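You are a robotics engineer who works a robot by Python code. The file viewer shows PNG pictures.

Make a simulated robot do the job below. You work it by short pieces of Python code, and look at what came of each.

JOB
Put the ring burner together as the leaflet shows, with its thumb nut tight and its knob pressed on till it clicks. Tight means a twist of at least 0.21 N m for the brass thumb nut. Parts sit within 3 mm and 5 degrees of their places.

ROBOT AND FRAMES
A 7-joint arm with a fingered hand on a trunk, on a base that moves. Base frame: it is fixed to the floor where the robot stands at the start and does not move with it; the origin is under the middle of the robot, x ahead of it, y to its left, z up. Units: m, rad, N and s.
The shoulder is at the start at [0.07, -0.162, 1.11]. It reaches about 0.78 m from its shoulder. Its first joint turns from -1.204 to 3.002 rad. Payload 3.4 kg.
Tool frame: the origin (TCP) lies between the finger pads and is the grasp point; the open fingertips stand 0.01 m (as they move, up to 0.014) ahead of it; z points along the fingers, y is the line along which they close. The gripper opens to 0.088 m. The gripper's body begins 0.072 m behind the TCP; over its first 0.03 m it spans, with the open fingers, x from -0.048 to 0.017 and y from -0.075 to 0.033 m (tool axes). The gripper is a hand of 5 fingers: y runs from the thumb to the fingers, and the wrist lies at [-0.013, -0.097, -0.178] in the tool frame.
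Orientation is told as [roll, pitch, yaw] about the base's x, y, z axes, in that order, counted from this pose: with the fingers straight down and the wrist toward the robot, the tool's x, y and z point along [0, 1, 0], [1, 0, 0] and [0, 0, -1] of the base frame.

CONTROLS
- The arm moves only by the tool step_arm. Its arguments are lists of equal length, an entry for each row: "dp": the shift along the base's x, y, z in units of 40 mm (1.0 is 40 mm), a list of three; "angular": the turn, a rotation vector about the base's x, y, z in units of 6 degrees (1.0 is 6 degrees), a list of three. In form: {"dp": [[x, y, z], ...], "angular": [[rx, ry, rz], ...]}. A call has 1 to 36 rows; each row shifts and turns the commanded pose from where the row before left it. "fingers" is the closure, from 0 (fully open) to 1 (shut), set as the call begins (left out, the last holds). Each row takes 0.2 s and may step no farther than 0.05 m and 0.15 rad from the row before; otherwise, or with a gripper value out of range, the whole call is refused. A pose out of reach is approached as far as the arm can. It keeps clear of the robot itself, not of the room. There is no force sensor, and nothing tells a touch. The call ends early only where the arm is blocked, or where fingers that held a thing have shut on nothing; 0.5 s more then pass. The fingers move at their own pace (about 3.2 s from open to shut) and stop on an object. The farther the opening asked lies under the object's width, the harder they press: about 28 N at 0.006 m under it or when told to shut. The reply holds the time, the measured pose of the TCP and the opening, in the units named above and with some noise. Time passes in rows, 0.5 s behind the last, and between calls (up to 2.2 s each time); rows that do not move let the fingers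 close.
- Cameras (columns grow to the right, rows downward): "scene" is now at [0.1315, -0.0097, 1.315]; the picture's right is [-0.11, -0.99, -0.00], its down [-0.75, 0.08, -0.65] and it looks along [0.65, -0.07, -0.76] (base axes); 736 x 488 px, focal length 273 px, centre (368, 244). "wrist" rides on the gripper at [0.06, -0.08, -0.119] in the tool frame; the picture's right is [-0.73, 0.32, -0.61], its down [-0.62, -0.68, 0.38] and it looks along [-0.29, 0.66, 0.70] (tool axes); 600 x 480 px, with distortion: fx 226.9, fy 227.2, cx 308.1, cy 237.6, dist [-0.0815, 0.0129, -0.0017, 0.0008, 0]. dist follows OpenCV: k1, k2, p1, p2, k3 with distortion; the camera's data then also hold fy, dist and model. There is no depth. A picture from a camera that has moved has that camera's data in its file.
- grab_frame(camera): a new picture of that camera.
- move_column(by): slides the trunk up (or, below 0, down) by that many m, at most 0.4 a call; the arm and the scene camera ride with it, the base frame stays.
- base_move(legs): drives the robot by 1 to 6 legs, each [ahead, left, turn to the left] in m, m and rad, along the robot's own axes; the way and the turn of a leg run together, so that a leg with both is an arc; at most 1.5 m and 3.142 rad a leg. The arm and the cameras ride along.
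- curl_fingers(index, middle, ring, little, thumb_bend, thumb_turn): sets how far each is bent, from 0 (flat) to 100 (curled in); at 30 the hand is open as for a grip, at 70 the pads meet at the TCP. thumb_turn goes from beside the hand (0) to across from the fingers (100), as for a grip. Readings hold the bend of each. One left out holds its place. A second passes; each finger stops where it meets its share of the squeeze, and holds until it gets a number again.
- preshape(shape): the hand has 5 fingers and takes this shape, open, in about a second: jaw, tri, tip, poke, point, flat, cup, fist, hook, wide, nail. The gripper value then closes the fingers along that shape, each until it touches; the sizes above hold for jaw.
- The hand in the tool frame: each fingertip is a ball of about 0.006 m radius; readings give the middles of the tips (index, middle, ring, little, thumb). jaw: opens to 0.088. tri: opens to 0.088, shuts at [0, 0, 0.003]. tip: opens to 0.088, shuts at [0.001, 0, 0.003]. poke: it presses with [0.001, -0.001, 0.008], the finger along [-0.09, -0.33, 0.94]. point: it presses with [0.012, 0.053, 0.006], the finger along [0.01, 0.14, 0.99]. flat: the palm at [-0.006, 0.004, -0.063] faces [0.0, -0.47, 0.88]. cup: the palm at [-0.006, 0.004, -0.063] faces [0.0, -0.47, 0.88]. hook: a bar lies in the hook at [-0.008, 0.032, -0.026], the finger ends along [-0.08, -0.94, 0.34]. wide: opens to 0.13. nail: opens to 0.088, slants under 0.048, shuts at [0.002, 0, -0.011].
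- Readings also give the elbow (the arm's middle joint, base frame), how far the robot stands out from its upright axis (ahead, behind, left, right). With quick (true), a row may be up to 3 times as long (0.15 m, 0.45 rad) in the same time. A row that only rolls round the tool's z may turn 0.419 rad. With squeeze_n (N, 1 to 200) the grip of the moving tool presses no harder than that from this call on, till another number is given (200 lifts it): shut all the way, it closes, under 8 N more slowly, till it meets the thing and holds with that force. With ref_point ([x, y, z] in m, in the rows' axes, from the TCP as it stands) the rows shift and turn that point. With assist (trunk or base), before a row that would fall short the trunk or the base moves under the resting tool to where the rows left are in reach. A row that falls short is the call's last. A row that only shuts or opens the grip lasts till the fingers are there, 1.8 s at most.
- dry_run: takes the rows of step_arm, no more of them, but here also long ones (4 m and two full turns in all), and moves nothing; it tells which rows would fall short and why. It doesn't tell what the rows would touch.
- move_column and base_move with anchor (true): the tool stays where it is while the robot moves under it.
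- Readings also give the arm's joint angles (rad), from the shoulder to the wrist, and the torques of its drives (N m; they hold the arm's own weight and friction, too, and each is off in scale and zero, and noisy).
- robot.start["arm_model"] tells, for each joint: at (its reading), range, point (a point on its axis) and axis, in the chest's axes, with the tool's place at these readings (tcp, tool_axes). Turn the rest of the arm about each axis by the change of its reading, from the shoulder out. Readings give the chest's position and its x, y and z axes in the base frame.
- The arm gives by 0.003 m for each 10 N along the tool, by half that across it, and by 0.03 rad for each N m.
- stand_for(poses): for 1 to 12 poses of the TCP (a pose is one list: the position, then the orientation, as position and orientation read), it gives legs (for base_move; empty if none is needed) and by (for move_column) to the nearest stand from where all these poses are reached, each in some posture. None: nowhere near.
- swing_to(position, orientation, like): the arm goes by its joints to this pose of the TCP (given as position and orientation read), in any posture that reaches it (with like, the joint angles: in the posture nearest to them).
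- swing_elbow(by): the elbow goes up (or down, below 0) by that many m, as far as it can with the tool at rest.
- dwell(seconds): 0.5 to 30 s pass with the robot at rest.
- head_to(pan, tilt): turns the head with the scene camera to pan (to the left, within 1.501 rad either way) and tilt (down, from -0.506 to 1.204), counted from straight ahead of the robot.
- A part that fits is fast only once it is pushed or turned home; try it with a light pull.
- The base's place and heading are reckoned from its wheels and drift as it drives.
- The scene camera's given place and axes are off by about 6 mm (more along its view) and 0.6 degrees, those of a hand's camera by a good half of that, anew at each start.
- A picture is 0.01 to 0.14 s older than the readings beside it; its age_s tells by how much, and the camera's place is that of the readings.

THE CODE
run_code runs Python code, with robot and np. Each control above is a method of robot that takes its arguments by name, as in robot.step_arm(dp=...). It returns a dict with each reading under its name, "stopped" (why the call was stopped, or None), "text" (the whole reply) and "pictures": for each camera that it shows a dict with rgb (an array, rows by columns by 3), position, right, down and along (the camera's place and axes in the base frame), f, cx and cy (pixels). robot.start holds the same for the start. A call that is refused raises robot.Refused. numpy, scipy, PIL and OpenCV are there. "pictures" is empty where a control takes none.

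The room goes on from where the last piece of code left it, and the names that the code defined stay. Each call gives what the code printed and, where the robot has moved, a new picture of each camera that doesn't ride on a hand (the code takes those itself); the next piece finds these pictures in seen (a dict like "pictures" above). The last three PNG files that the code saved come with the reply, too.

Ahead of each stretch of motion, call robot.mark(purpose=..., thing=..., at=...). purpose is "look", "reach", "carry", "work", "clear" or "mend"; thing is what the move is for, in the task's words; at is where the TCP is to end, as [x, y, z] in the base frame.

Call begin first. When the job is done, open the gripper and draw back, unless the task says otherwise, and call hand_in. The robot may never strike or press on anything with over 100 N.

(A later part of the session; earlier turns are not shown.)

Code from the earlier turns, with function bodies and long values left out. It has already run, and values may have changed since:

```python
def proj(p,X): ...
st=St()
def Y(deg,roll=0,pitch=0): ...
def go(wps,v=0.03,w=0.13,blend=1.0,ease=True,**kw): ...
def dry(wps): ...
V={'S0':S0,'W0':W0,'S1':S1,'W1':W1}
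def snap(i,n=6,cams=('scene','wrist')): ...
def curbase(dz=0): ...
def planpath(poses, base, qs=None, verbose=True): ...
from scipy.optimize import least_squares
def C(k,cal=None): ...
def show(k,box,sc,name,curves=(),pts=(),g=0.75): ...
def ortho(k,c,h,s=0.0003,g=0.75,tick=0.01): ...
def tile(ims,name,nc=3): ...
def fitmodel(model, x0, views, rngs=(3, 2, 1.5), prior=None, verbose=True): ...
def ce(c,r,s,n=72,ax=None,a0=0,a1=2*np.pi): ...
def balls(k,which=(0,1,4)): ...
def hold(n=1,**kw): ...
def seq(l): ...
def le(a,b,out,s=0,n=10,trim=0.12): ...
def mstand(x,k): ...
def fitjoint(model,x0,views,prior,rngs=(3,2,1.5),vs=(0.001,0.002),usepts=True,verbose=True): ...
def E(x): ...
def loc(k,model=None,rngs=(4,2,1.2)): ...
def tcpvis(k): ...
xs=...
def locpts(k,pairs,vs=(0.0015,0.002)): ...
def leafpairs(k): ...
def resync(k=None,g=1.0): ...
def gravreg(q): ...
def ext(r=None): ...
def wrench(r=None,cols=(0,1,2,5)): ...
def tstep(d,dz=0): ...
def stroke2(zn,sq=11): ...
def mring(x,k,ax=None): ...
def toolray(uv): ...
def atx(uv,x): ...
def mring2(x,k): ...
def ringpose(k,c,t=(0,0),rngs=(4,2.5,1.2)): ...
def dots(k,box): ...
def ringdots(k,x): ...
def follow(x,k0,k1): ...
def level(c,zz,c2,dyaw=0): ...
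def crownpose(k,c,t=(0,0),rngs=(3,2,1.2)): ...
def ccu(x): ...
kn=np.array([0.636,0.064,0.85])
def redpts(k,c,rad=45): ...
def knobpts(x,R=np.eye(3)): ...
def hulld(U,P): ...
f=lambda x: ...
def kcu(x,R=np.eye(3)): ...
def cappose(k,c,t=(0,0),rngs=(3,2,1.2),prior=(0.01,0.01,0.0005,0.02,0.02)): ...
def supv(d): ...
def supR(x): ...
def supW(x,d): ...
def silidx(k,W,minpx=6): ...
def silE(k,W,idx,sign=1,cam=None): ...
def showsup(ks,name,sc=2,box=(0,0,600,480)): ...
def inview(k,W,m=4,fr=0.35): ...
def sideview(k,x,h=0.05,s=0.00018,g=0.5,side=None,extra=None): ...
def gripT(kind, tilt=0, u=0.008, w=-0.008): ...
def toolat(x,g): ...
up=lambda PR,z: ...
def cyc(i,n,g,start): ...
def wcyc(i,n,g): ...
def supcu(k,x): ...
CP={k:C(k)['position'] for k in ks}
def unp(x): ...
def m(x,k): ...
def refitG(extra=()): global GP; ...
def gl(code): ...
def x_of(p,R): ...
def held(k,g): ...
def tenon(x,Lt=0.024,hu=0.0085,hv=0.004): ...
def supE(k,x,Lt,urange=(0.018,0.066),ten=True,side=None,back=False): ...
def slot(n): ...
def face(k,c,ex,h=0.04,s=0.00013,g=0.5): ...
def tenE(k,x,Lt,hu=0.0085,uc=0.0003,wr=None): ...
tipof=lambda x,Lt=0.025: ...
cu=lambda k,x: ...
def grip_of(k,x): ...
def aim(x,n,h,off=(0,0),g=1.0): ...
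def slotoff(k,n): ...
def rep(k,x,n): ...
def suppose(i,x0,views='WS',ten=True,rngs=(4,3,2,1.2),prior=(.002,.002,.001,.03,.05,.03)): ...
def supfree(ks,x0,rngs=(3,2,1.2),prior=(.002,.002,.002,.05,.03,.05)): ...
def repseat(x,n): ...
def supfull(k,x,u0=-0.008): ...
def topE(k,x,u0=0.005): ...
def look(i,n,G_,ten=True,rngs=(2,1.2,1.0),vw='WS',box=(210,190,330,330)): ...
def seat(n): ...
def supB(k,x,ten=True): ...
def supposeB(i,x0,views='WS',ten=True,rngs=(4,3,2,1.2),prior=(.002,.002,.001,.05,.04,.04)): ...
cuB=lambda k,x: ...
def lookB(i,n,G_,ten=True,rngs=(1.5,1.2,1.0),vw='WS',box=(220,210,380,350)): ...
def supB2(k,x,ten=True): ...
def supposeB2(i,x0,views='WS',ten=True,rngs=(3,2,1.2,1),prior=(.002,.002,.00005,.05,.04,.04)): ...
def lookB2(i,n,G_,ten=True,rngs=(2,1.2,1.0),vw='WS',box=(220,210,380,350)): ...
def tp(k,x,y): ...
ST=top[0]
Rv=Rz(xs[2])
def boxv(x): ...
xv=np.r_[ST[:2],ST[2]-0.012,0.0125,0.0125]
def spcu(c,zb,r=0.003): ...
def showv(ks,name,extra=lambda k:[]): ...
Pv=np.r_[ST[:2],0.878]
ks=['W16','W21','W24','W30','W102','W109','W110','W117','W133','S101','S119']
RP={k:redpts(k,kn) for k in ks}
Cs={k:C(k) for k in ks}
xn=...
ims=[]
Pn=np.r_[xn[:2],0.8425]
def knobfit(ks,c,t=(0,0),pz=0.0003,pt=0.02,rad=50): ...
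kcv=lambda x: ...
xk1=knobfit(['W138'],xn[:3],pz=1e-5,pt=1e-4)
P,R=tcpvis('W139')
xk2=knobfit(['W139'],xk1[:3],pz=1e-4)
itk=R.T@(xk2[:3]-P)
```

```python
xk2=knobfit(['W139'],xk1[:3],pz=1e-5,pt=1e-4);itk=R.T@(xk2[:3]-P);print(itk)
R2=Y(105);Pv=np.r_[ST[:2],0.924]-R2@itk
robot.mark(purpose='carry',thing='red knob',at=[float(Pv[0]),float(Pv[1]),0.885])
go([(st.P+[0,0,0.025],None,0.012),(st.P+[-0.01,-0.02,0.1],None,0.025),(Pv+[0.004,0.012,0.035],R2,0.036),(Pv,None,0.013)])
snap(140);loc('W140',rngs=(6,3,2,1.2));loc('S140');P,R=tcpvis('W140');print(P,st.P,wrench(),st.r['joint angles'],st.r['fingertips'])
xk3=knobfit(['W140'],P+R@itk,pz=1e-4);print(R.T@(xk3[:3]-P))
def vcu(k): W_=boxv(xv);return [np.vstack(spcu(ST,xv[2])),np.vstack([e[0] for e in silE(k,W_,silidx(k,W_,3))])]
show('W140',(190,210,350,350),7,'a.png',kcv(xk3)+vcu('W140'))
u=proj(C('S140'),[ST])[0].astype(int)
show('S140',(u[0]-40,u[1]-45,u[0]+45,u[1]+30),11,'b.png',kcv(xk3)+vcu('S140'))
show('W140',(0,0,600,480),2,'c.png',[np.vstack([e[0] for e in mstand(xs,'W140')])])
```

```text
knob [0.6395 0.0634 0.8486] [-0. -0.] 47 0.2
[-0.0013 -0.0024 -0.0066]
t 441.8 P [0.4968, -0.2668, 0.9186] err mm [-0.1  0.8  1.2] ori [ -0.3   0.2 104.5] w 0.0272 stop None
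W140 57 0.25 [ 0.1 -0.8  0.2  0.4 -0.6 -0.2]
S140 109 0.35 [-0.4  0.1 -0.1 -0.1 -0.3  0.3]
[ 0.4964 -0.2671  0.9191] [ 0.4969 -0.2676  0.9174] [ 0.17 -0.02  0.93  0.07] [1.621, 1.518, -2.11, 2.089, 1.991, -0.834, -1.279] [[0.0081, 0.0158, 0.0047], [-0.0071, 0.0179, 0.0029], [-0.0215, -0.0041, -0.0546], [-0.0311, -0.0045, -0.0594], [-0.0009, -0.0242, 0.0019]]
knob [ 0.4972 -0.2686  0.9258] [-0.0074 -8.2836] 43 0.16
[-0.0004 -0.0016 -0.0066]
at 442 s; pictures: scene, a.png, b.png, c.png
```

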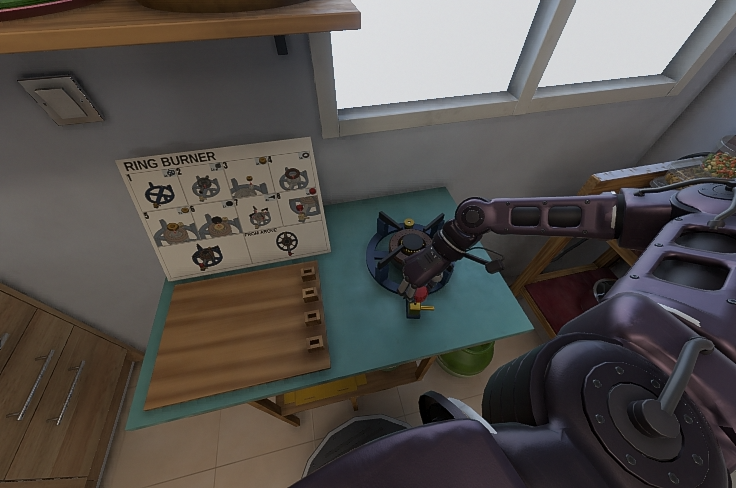

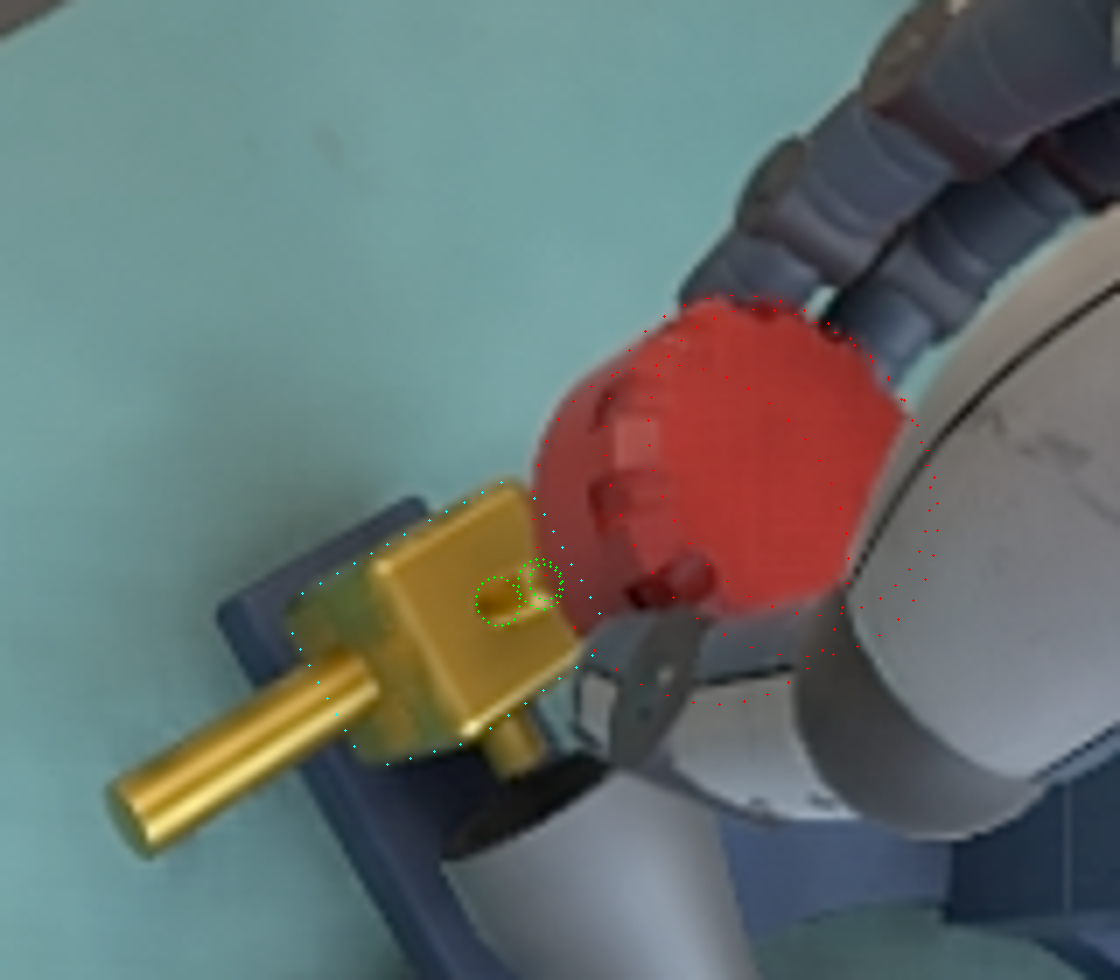

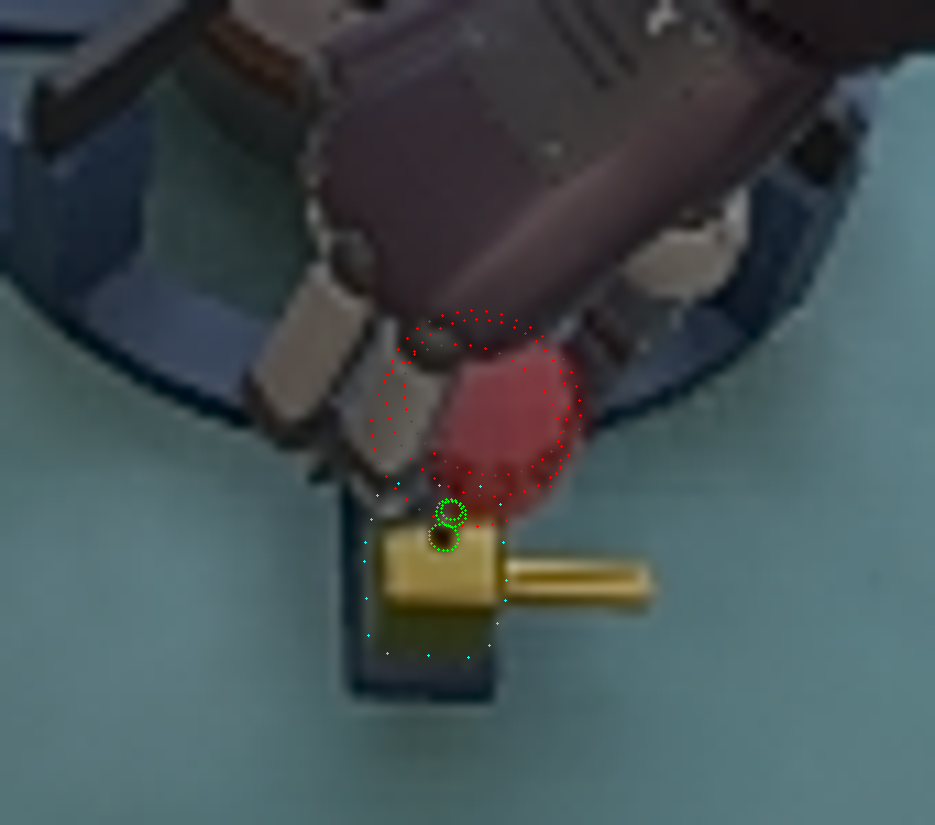

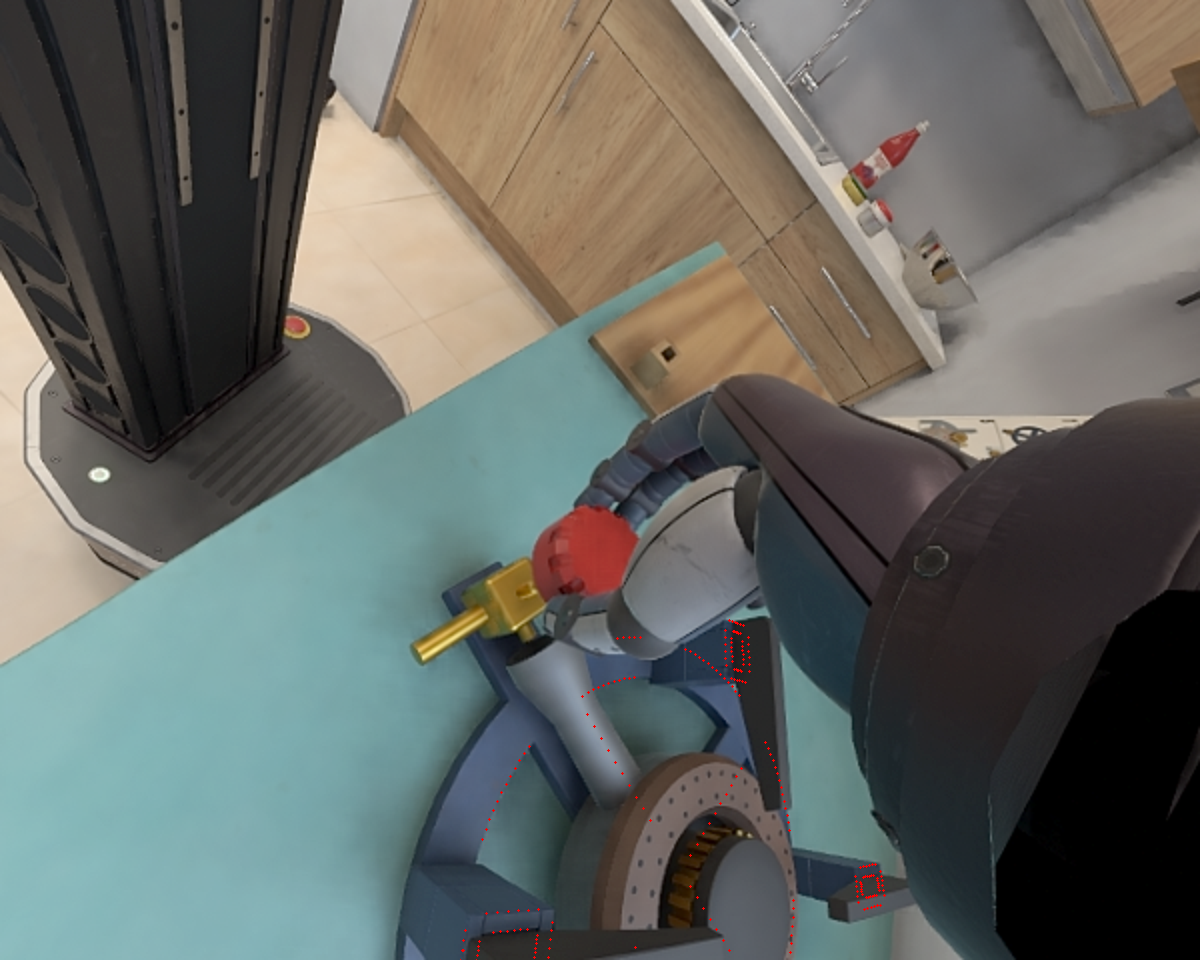

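```python
bx=(255,240,335,315)
def enh(k,bx,sc=9):
    im=show(k,bx,sc,None,g=1).astype(float);ch=im[...,0]*0.6+im[...,1]*0.4+im[...,2]*0.4;m=(im[...,0]/(im[...,1]+3))>1.9;lo,hi=np.percentile(ch[m],[1,99.5]);g_=np.clip((ch-lo)/(hi-lo),0,1)*255
    return np.where(m[...,None],np.repeat(g_[...,None],3,2),im*0.6).astype(np.uint8)
tile([show('W139',bx,9,None),show('W140',bx,9,None),enh('W139',bx),enh('W140',bx)],'a.png',2)
tile([ortho('W138',xk1[:3],0.025,0.00008,tick=0.005),ortho('W110',xn[:3],0.025,0.00008,tick=0.005),ortho('W139',xk2[:3],0.025,0.00008,tick=0.005),ortho('W140',P+R@itk,0.025,0.00008,tick=0.005)],'b.png',2)
```

```text
at 442 s; pictures: a.png, b.png
```

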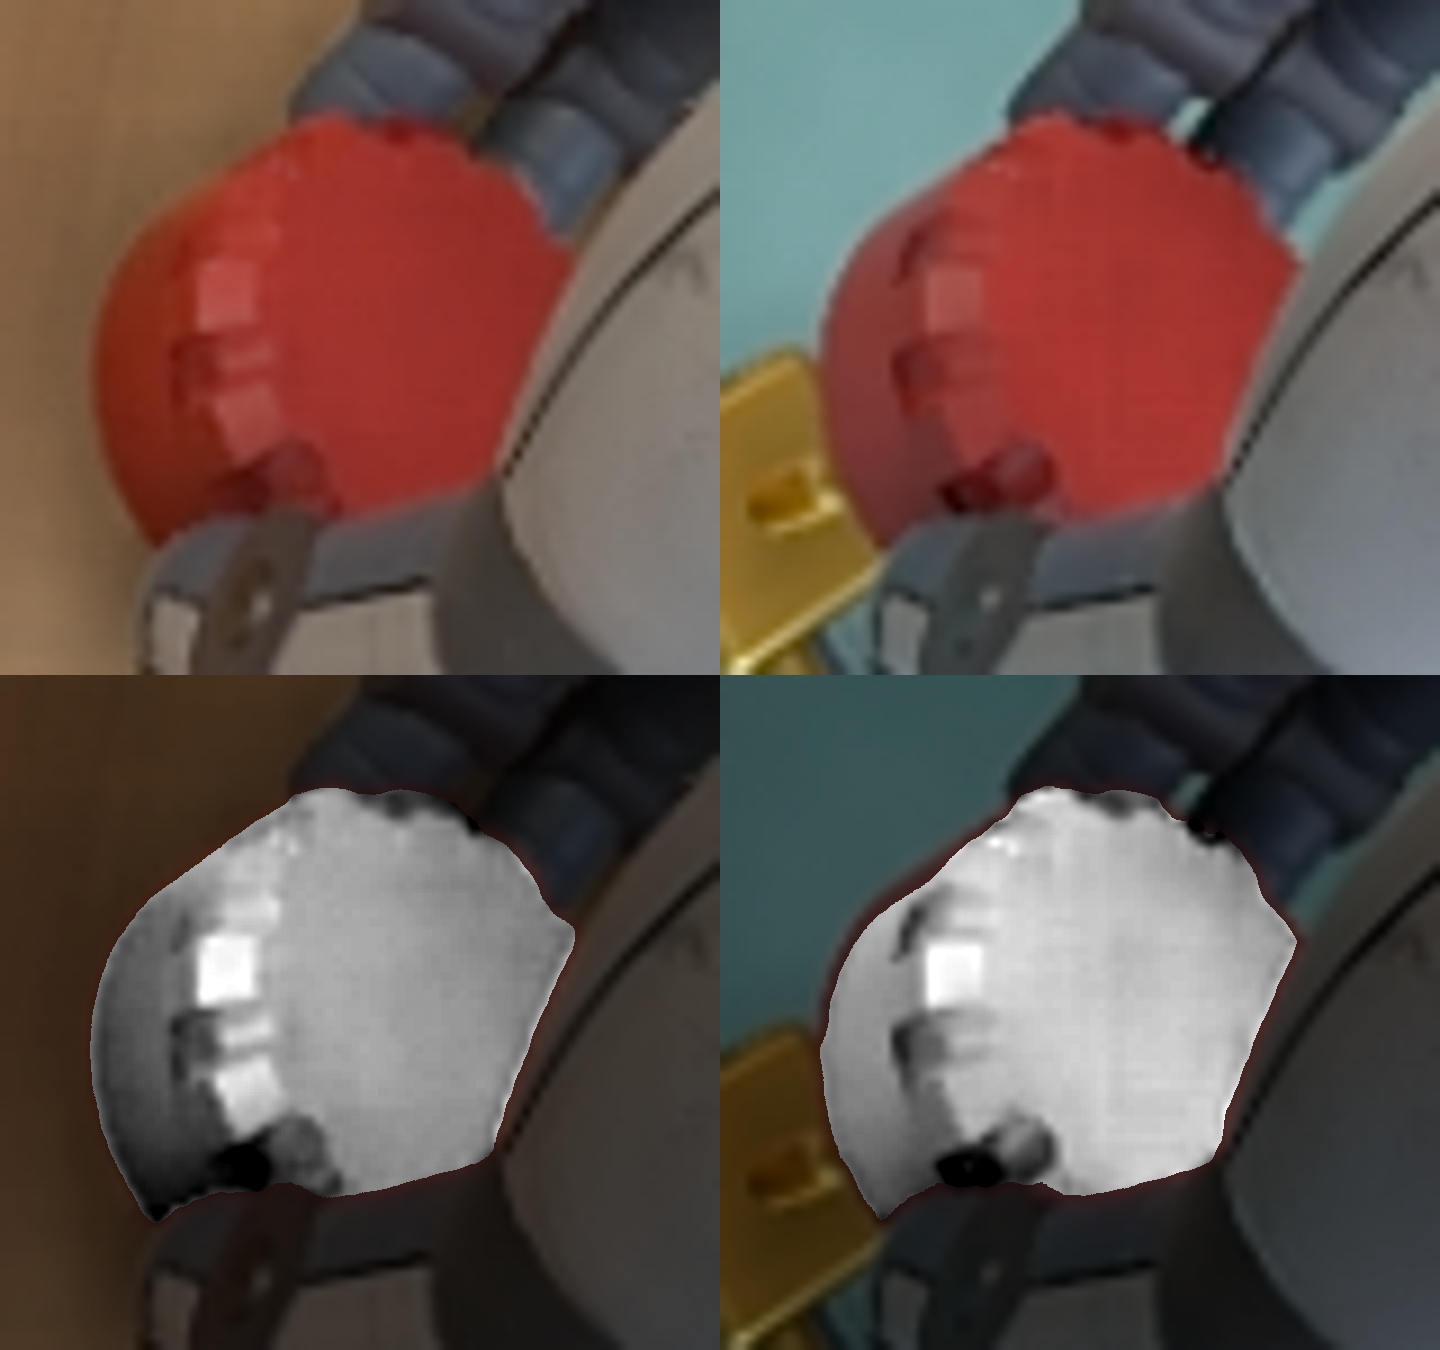

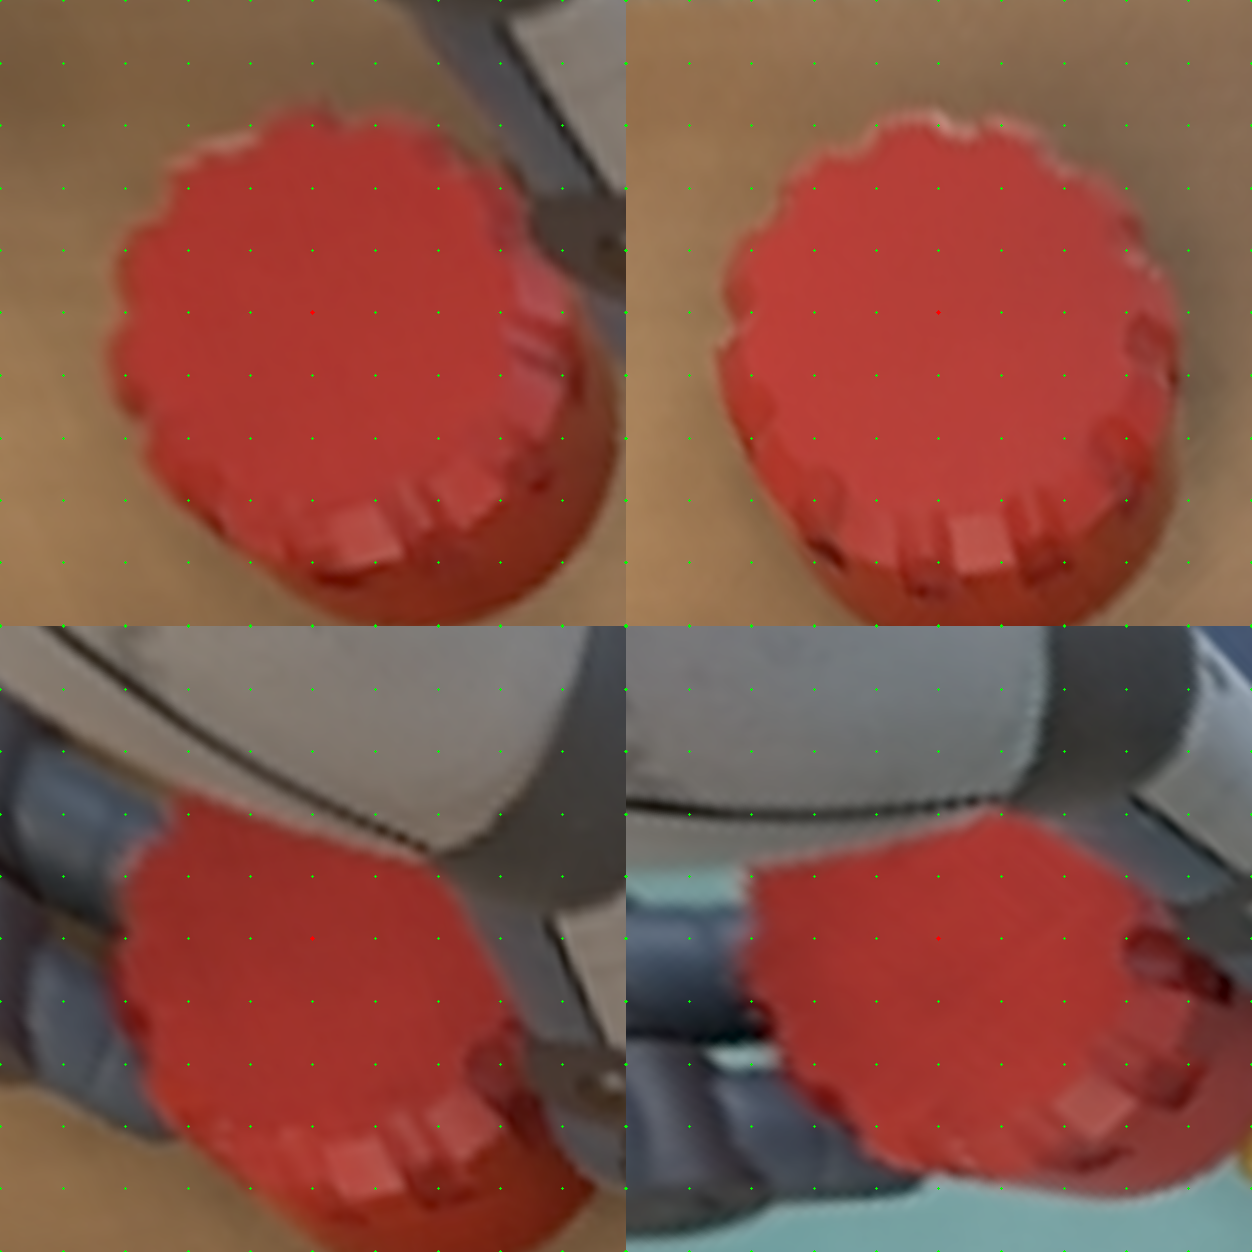

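```python
RS=np.array([-0.3,1,0.3])
def knobE(k,x,r=None,hh=None,full=False):
    r=r or xn[3];hh=hh or xn[4];Rk=E([x[3],x[4],0]);c=x[:3];d=CP[k]-KC[k];a=np.arctan2(d[1],d[0]);ta=np.arccos(0.0186/np.hypot(d[0],d[1]))
    cb=c-hh*Rk[:,2];cc_=c-0.003*Rk[:,2];rad=lambda t:Rk@[np.cos(t),np.sin(t),0]
    if k[0]=='W':
        e=[ce(cb,r,RS,30,Rk,a-ta,a+(ta if full else 0.25)),le(cb+r*rad(a-ta),cc_+r*rad(a-ta),rad(a-ta),RS,12,0.1),ce(cc_,r-0.0002,RS,24,Rk,a-ta-(2*np.pi-2*ta if full else 1.75),a-ta)]
        if full: e.append(le(cb+r*rad(a+ta),cc_+r*rad(a+ta),rad(a+ta),RS,12,0.1))
    else:
        e=[ce(cb,r,RS,14,Rk,a-0.1,a+ta),le(cb+r*rad(a+ta),cc_+r*rad(a+ta),rad(a+ta),RS,5,0.1)]
    return e
KC={}
for k in('W102','W103','W109','W110','W117','W138','W139','W140','S140'): CP[k]=C(k)['position'];KC[k]=xn[:3]
kk=['W102','W103','W109','W110','W117']
y=fitmodel(lambda x,k:knobE(k,np.r_[x[2*kk.index(k):2*kk.index(k)+2],0.8486,0,0],x[10],x[11],True),np.r_[np.tile(xn[:2],5),xn[3:]],kk,rngs=(2,1.2));print(y);xn[3:]=y[10:]
def kfit(ks,x0,pz=0.00005,pt=0.03,rngs=(2,1.2,1)):
    for k in ks: CP[k]=C(k)['position'];KC[k]=x0[:3].copy()
    x=fitmodel(lambda x,k:knobE(k,x),x0,ks,rngs=rngs,prior=[.003,.003,pz,pt,pt]);P,R=tcpvis(ks[0]);bot=x[:3]-xn[4]*E([x[3],x[4],0])[:,2]
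    print(ks,x[:3],'tilt',np.round(np.degrees(x[3:]),1),'bottom',bot,'in tool',np.round(R.T@(bot-P)*1000,1));return x
kfit(['W138'],np.r_[xk1[:3],0,0]);kfit(['W139'],np.r_[xk2[:3],0,0]);kfit(['W139'],np.r_[xk2[:3],0,0],pt=1e-4)
# valve block
kv=['W90','W93','W119','W133','W134','W137','W129','W140']
for k in kv: CP[k]=C(k)['position']
def valE(k,x):
    c=np.r_[x[:3]];e=[];cam=Rv.T@(CP[k]-c)
    for ax in(0,1):
        for s in(-1,1):
            if s*cam[ax]<x[3+ax]:
                o=np.zeros(3);o[ax]=s;t=np.zeros(3);t[1-ax]=x[4-ax];p=o*(x[3+ax]-0.0003)-[0,0,0.0008];e.append(le(c+Rv@(p-t),c+Rv@(p+t),Rv@o+[0,0,.5],np.array([-.7,-.3,.5]),10,0.15))
    co=[np.array([a*(x[3]-.0004),b*(x[4]-.0004),0]) for a in(-1,1) for b in(-1,1)];an=[np.cross(-cam[:2],p[:2]-cam[:2])/np.linalg.norm(p[:2]-cam[:2]) for p in co]
    for j in(np.argmin(an),np.argmax(an)): e.append(le(c+Rv@co[j]-[0,0,.002],c+Rv@co[j]-[0,0,.028],Rv@co[j]/0.017,np.array([-.7,-.3,.5]),10,0.05))
    return e
import warnings;warnings.filterwarnings('ignore')
y=fitjoint(lambda x,k:valE(k,x)+mstand(xs,k),xv,kv,np.array([.002]*5),rngs=(2,1.2),vs=(0.0015,0.002));print(y);xv=y
P,R=tcpvis('W140');print(P)
xk3=kfit(['W140'],np.r_[P+R@itk,0,0]);xk3b=kfit(['W140'],np.r_[P+R@itk,0,0],pt=1e-4)
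show('W140',(200,230,340,340),8,'a.png',[np.vstack([e[0] for e in knobE('W140',xk3)]),np.vstack([e[0] for e in valE('W140',xv)]),np.vstack(spcu(np.r_[xv[:2],ST[2]],xv[2]))])
```

```text
{'W102': (66, 0.17), 'W103': (69, 0.14), 'W109': (59, 0.2), 'W110': (57, 0.18), 'W117': (71, 0.21)}
[0.6393 0.0649 0.6392 0.0655 0.6393 0.0645 0.6388 0.0647 0.6388 0.0651
 0.0186 0.0187]
{'W138': (60, 0.19)}
['W138'] [0.6387 0.0649 0.8487] tilt [-0.6 -1.5] bottom [0.6392 0.0647 0.83  ] in tool [ 1.5 -0.9 41.3]
{'W139': (60, 0.18)}
['W139'] [0.6384 0.0627 0.8487] tilt [ 0.2 -3. ] bottom [0.6394 0.0628 0.83  ] in tool [-1.4 -3.1 12. ]
{'W139': (60, 0.2)}
['W139'] [0.6384 0.062  0.8501] tilt [-0. -0.] bottom [0.6384 0.062  0.8314] in tool [-0.6 -4.2 10.6]
W90 238 0.18 [-0.4 -0.5  0.5  0.8  1.6  0.2]
W93 222 0.18 [-0.4  1.  -0.9 -0.7  1.2  0.6]
W119 191 0.17 [ 0.2 -0.7  0.  -2.  -0.4  1.4]
W133 144 0.18 [ 1.  -0.6 -0.4 -1.9  1.2 -0.9]
W134 140 0.2 [ 0.4 -0.4 -0.5 -0.1 -2.2  0. ]
W137 140 0.22 [ 0.5  1.3 -0.6 -0.4 -1.7  1.7]
W129 97 0.25 [-1.2  0.4 -1.4 -1.  -1.   1. ]
W140 84 0.26 [ 0.4 -1.1  0.1 -0.3 -0.4  1.5]
[ 0.499  -0.2694  0.8621  0.0121  0.0119]
[ 0.4964 -0.2669  0.9194]
{'W140': (58, 0.19)}
['W140'] [ 0.498  -0.2703  0.926 ] tilt [ 4.4 -2.3] bottom [ 0.4988 -0.2689  0.9074] in tool [-1.8 -2.4 12. ]
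{'W140': (59, 0.17)}
['W140'] [ 0.4982 -0.2713  0.9287] tilt [ 0. -0.] bottom [ 0.4982 -0.2713  0.91  ] in tool [-0.6 -4.7  9.4]
at 442 s; pictures: a.png
```

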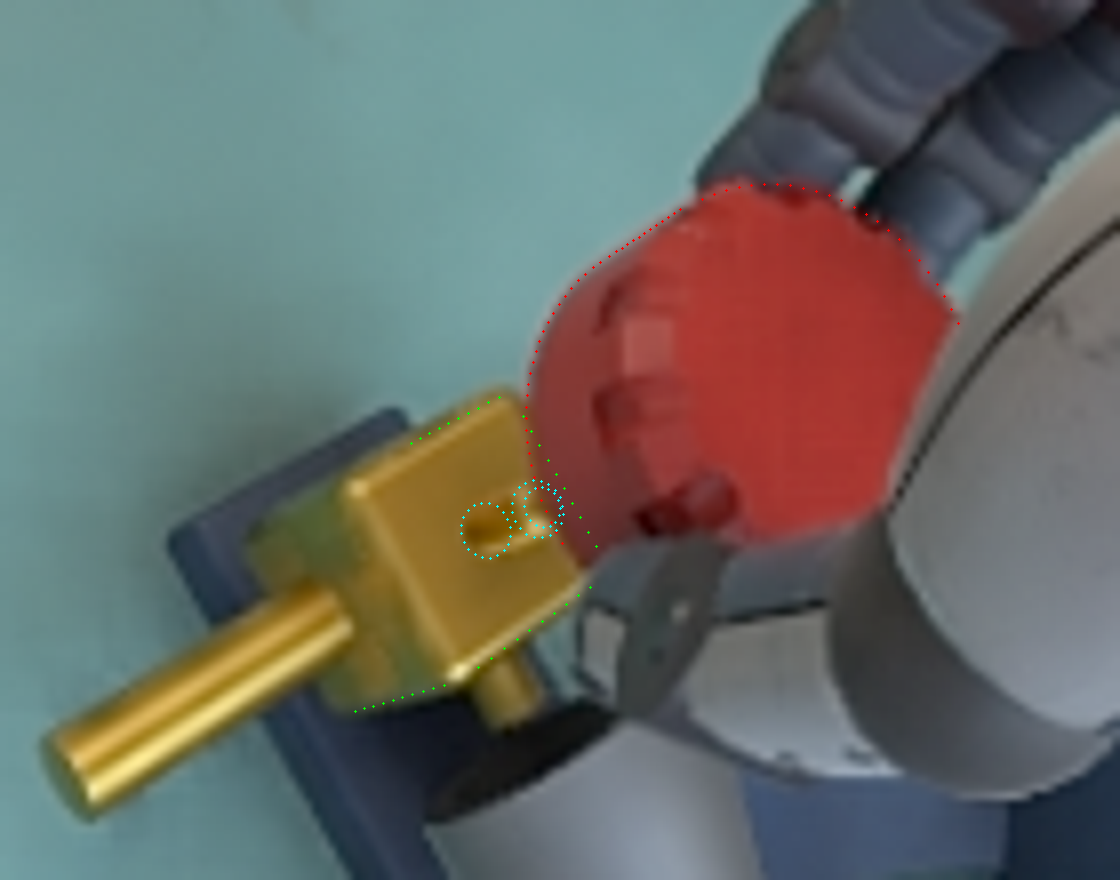

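```python
kk=['W102','W103','W109','W110','W117','W133','W119']
for k in kk+['W138']: CP[k]=C(k)['position'];KC[k]=xn[:3].copy()
y=fitmodel(lambda x,k:knobE(k,np.r_[x[:3],0,0],x[3],x[4],k!='W138'),xn,kk+['W138'],rngs=(3,2,1.2));print(y)
xn2=y.copy();xn[3:]=y[3:]
def kfit2(k,c):
    CP[k]=C(k)['position'];KC[k]=c.copy();x=fitmodel(lambda x,k:knobE(k,np.r_[x,c[2],0,0]),c[:2],[k],rngs=(2,1.2,1));x=np.r_[x,c[2]];P,R=tcpvis(k);print(k,x,'in tool',np.round(R.T@(x-P)*1000,1));return x
kfit2('W138',xn2[:3]);x9=kfit2('W139',np.r_[xk2[:2],xn2[2]]);P,R=tcpvis('W139');itk=R.T@(x9-P)
P,R=tcpvis('W140');x0_=kfit2('W140',P+R@itk)
def circc(t):
    a,b,c=np.array(t)[[0,1,4],:2];A=2*np.array([b-a,c-a]);return np.linalg.solve(A,[b@b-a@a,c@c-a@a])
print(circc(V['W139']['r']['fingertips']),circc(V['W140']['r']['fingertips']))
CP['S140']=C('S140')['position'];loc('S140',lambda x,k:valE(k,xv)+mstand(xs,k));KC['S140']=x0_
u=proj(C('S140'),[ST])[0].astype(int)
show('S140',(u[0]-22,u[1]-25,u[0]+25,u[1]+20),20,'b.png',kcv(np.r_[x0_,0,0])+[np.vstack([e[0] for e in valE('S140',xv)])])
tile([ortho('W140',xv[:3],0.025,0.00008,tick=0.006),ortho('W133',xv[:3],0.025,0.00008,tick=0.006),ortho('W93',xv[:3],0.025,0.00008,tick=0.006),ortho('W119',xv[:3],0.025,0.00008,tick=0.006)],'a.png',2)
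```

```text
{'W102': (55, 0.35), 'W103': (60, 0.38), 'W109': (56, 0.22), 'W110': (55, 0.39), 'W117': (69, 0.2), 'W133': (64, 0.19), 'W119': (78, 0.2), 'W138': (56, 0.2)}
[0.6397 0.0649 0.8479 0.0187 0.0191]
{'W138': (59, 0.18)}
W138 [0.6396 0.0652 0.8479] in tool [ 1.3 -0.3 23.4]
{'W139': (57, 0.2)}
W139 [0.6396 0.0632 0.8479] in tool [-1.5 -2.6 -5.8]
{'W140': (54, 0.25)}
W140 [ 0.4988 -0.2686  0.9252] in tool [-1.9 -2.2 -5.8]
[-0.0012 -0.0029] [-0.0022 -0.0029]
S140 126 0.33 [ 0.2 -0.  -1.1 -0.3 -1.  -0.3]
at 442 s; pictures: b.png, a.png
```

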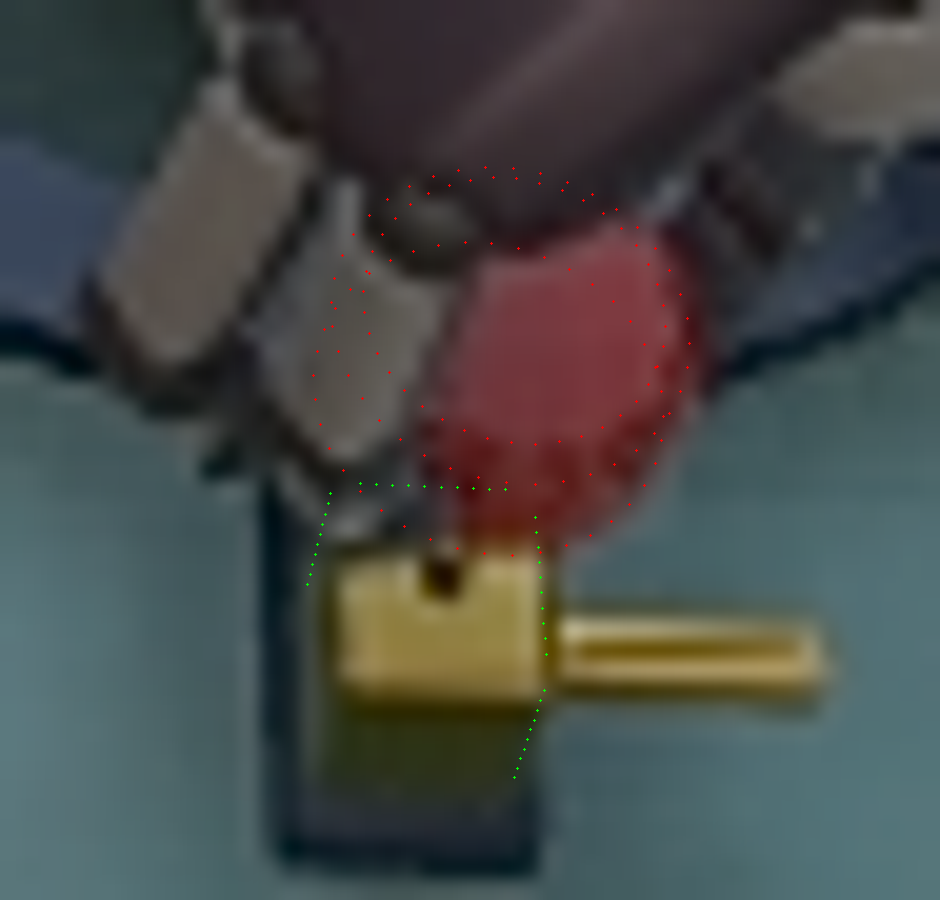

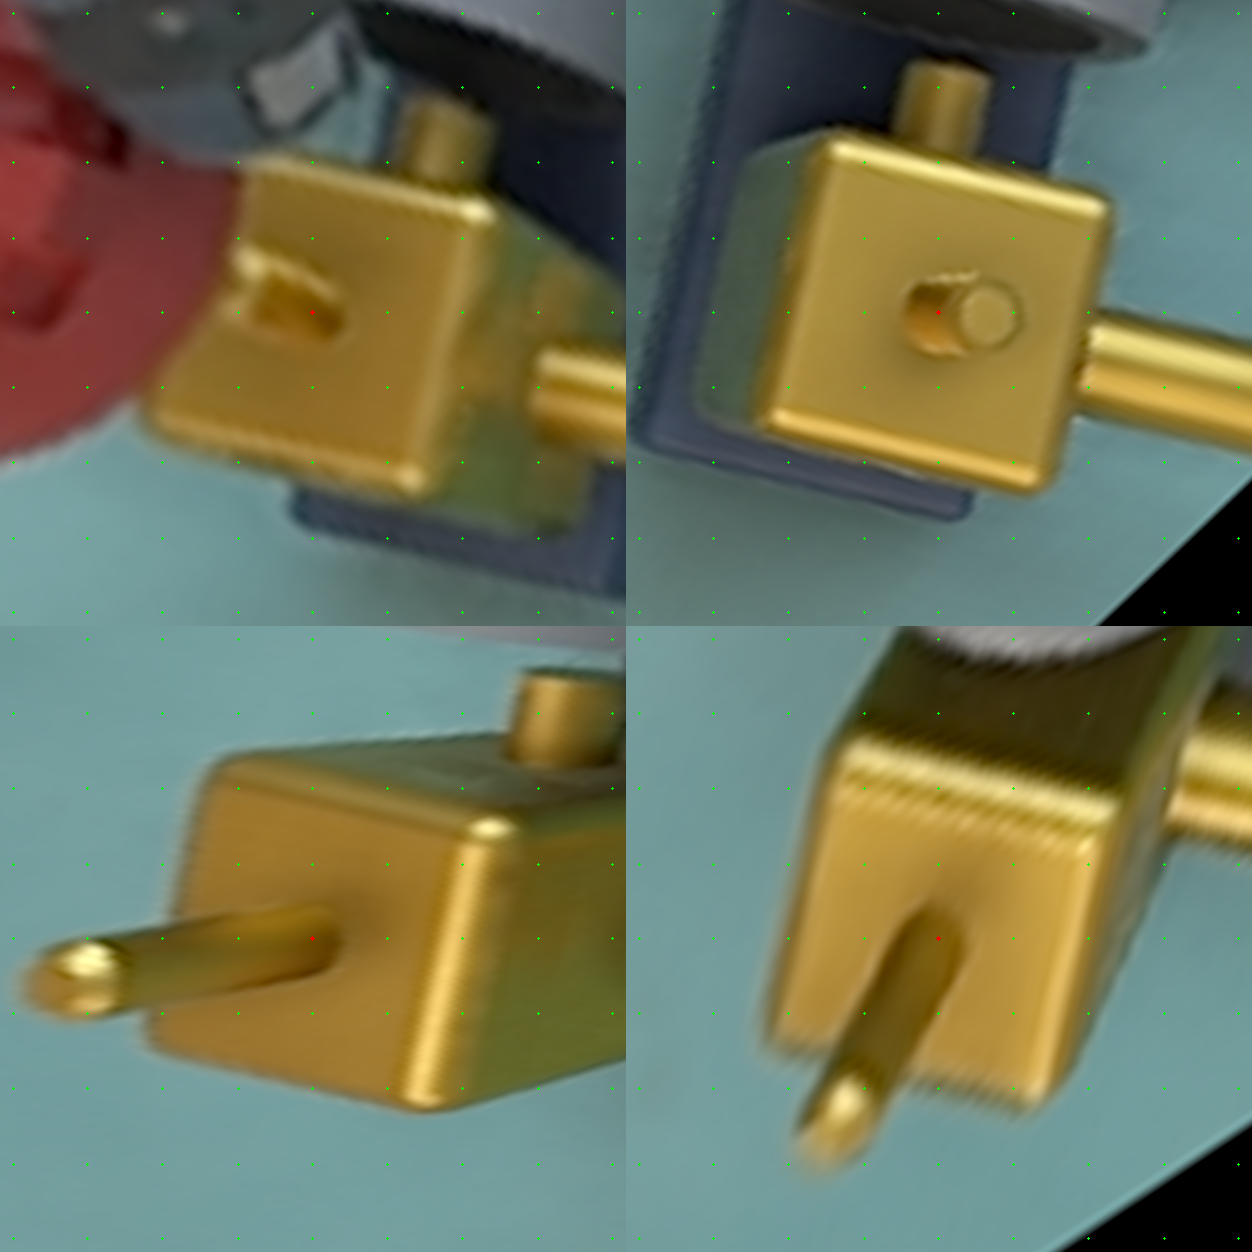

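```python
YB=np.array([-.7,-.3,.5])
def locE(k,x):
    # x: pipe z, pipe r, pipe end, tongue end, tongue half width, tongue z
    c=np.r_[xv[:2],0];ex,ey=Rv[:,0],Rv[:,1];pz,pr,pl,te,tw,tz=x;e=[]
    p0=c+[0,0,pz];d=CP[k]-p0;d=d-ey*(d@ey);n=np.cross(ey,d);n/=np.linalg.norm(n)
    for s in(1,-1): e.append(le(p0-0.028*ey+s*pr*n,p0-(pl-0.002)*ey+s*pr*n,s*n,np.array([-.2,.2,.8]),12,0))
    t0=c+[0,0,tz];cam=Rv.T@(CP[k]-t0)
    for s in(1,-1):
        zz=0 if s*cam[1]<tw else 0.8183-tz
        e.append(le(t0-te*ex+s*tw*ey+[0,0,zz],t0+0.035*ex+s*tw*ey+[0,0,zz],s*ey,1,14,0.05))
    zz=0 if -cam[0]<te else 0.8183-tz
    e.append(le(t0-te*ex-tw*ey+[0,0,zz],t0-te*ex+tw*ey+[0,0,zz],-ex,1,14,0.1))
    return e
kv=['W90','W93','W119','W133','W134','W137','W130','W126','W140']
for k in kv: CP[k]=C(k)['position']
xl=np.array([0.847,0.0045,0.047,0.02,0.0154,0.8303])
xl=fitmodel(lambda x,k:locE(k,x),xl,kv,rngs=(4,2),prior=[.003,.001,.0001,.005,.002,.001]);print(xl)
xl=fitjoint(lambda x,k:locE(k,x)+valE(k,xv)+mstand(xs,k),xl,kv,np.array([.002,.001,.00001,.002,.001,.0005]),rngs=(2,1.2),vs=(0.0015,0.002));print(xl)
LM=lambda x,k:locE(k,xl)*2+valE(k,xv)*2+mstand(xs,k)
P,R=tcpvis('W140');x0_=kfit2('W140',P+R@itk)
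lcu=lambda k:[np.vstack([e[0] for e in locE(k,xl)+valE(k,xv)])]
tile([show('W140',(200,250,310,360),6,None,lcu('W140')),show('W133',(90,350,220,480),660/130,None,lcu('W133'))[:660,:660],show('W119',(60,0,190,130),660/130,None,lcu('W119'))[:660,:660],show('W130',(210,180,300,270),660/90,None,lcu('W130'))[:660,:660]],'a.png',2)
```

```text
{'W90': (34, 0.38), 'W93': (14, 0.83), 'W119': (38, 0.23), 'W133': (38, 0.34), 'W134': (30, 0.17), 'W137': (33, 0.27), 'W130': (24, 0.61), 'W126': (38, 0.41), 'W140': (40, 0.37)}
[0.8448 0.0048 0.047  0.0192 0.0152 0.8309]
W90 266 0.19 [-0.4 -0.5  0.5  0.8  1.4 -0.2]
W93 236 0.19 [-0.3  0.9 -0.9 -0.9  0.8  0.7]
W119 233 0.17 [ 0.2 -0.6  0.  -1.9 -0.2  1.5]
W133 187 0.18 [ 1.2 -0.5 -0.5 -1.4  0.1 -1.7]
W134 166 0.2 [ 0.3 -0.5 -0.4 -0.5 -2.1 -0.5]
W137 172 0.2 [ 0.3  1.5 -0.5 -0.  -1.1  1.8]
W130 163 0.21 [ 0.3 -0.7  0.2 -2.8 -1.8  0.7]
W126 188 0.18 [ 0.2  0.  -0.8 -0.1 -0.7 -0.1]
W140 124 0.22 [ 0.2 -0.6  0.2  1.  -0.2  0.6]
[0.8449 0.0048 0.047  0.0192 0.0152 0.8309]
{'W140': (54, 0.19)}
W140 [ 0.4989 -0.2688  0.9249] in tool [-1.9 -2.3 -5.8]
at 442 s; pictures: a.png
```

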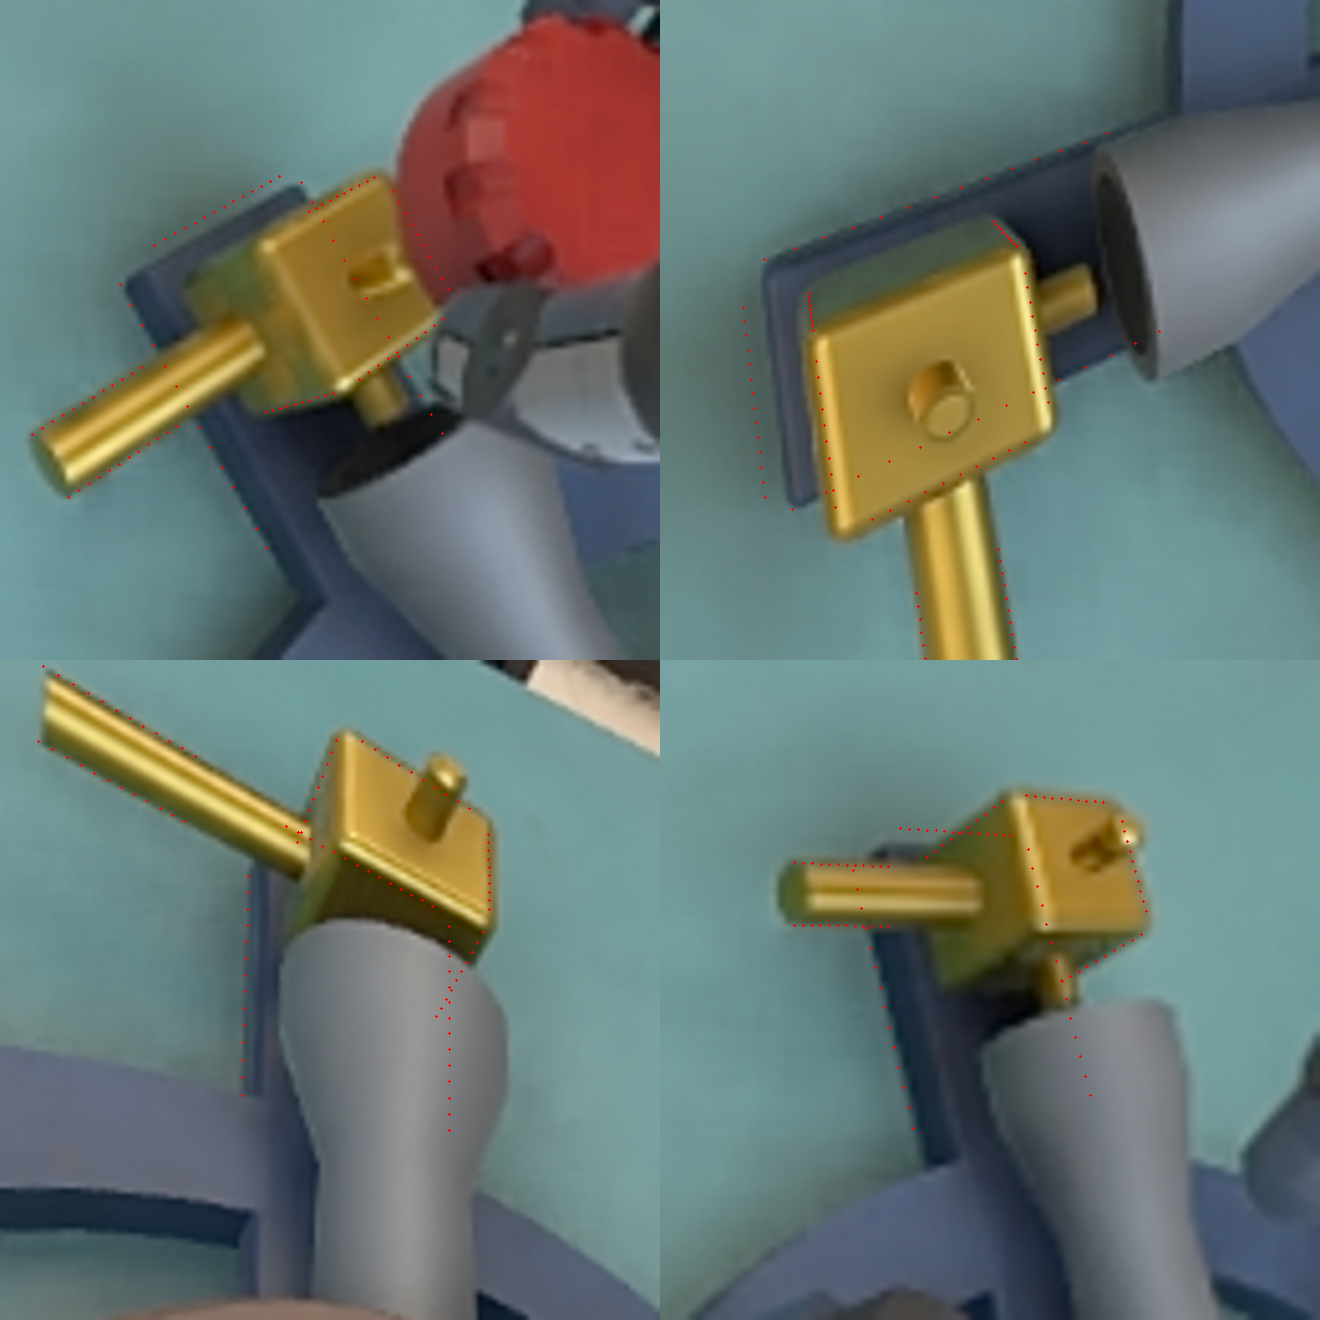

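```python
xl[3]=0.016
xl=fitjoint(lambda x,k:locE(k,x)+valE(k,xv)+mstand(xs,k),xl,['W133','W134','W137','W130','W126','W140','W119'],np.array([.001,.001,.00001,.002,.001,.0005]),rngs=(2,1.2),vs=(0.0015,0.002),verbose=False);print(xl)
P,R=tcpvis('W140');x0_=kfit2('W140',P+R@itk)
tgt=np.r_[xv[:2],0.8793+0.020]
go([(st.P+tgt-x0_+[0,0.0002,0],None)],v=0.008)
def lookK(i):
    snap(i);w_,s_='W%d'%i,'S%d'%i
    for k in(w_,s_): CP[k]=C(k)['position']
    loc(w_,LM,rngs=(5,3,2,1.2));loc(s_,LM);P,R=tcpvis(w_);x=kfit2(w_,P+R@itk)
    print('TCP',P,'knob-spindle mm',np.round((x[:2]-xv[:2])*1000,1),'gap over block',round((x[2]-0.020-xv[2])*1000,1),'F',wrench(),'tips',circc(st.r['fingertips']))
    show(w_,(205,230,345,345),8,'a.png',[np.vstack([e[0] for e in knobE(w_,np.r_[x,0,0])])]+lcu(w_))
    u=proj(C(s_),[ST])[0].astype(int);show(s_,(u[0]-22,u[1]-25,u[0]+25,u[1]+20),18,'b.png',kcv(np.r_[x,0,0])+lcu(s_));return x
x1_=lookK(141)
```

```text
[0.8452 0.0049 0.047  0.0169 0.0154 0.8302]
{'W140': (54, 0.22)}
W140 [ 0.4989 -0.2688  0.9248] in tool [-2.  -2.4 -5.8]
t 443.2 P [0.497, -0.2684, 0.893] err mm [ 0.  -0.5  1.2] ori [ -0.4   0.3 104.5] w 0.0267 stop None
W141 145 0.18 [-1.   1.5 -0.5  0.2 -1.2 -0.6]
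S141 209 0.24 [ 0.4 -0.7 -0.4 -1.2 -1.1 -0.9]
{'W141': (52, 0.21)}
W141 [ 0.4985 -0.2693  0.8974] in tool [-1.3 -2.4 -5.8]
TCP [ 0.4967 -0.2673  0.8916] knob-spindle mm [-0.4  0.1] gap over block 15.3 F [ 0.31 -0.16  0.69  0.01] tips [-0.0011 -0.0029]
at 443 s; pictures: scene, a.png, b.png
```

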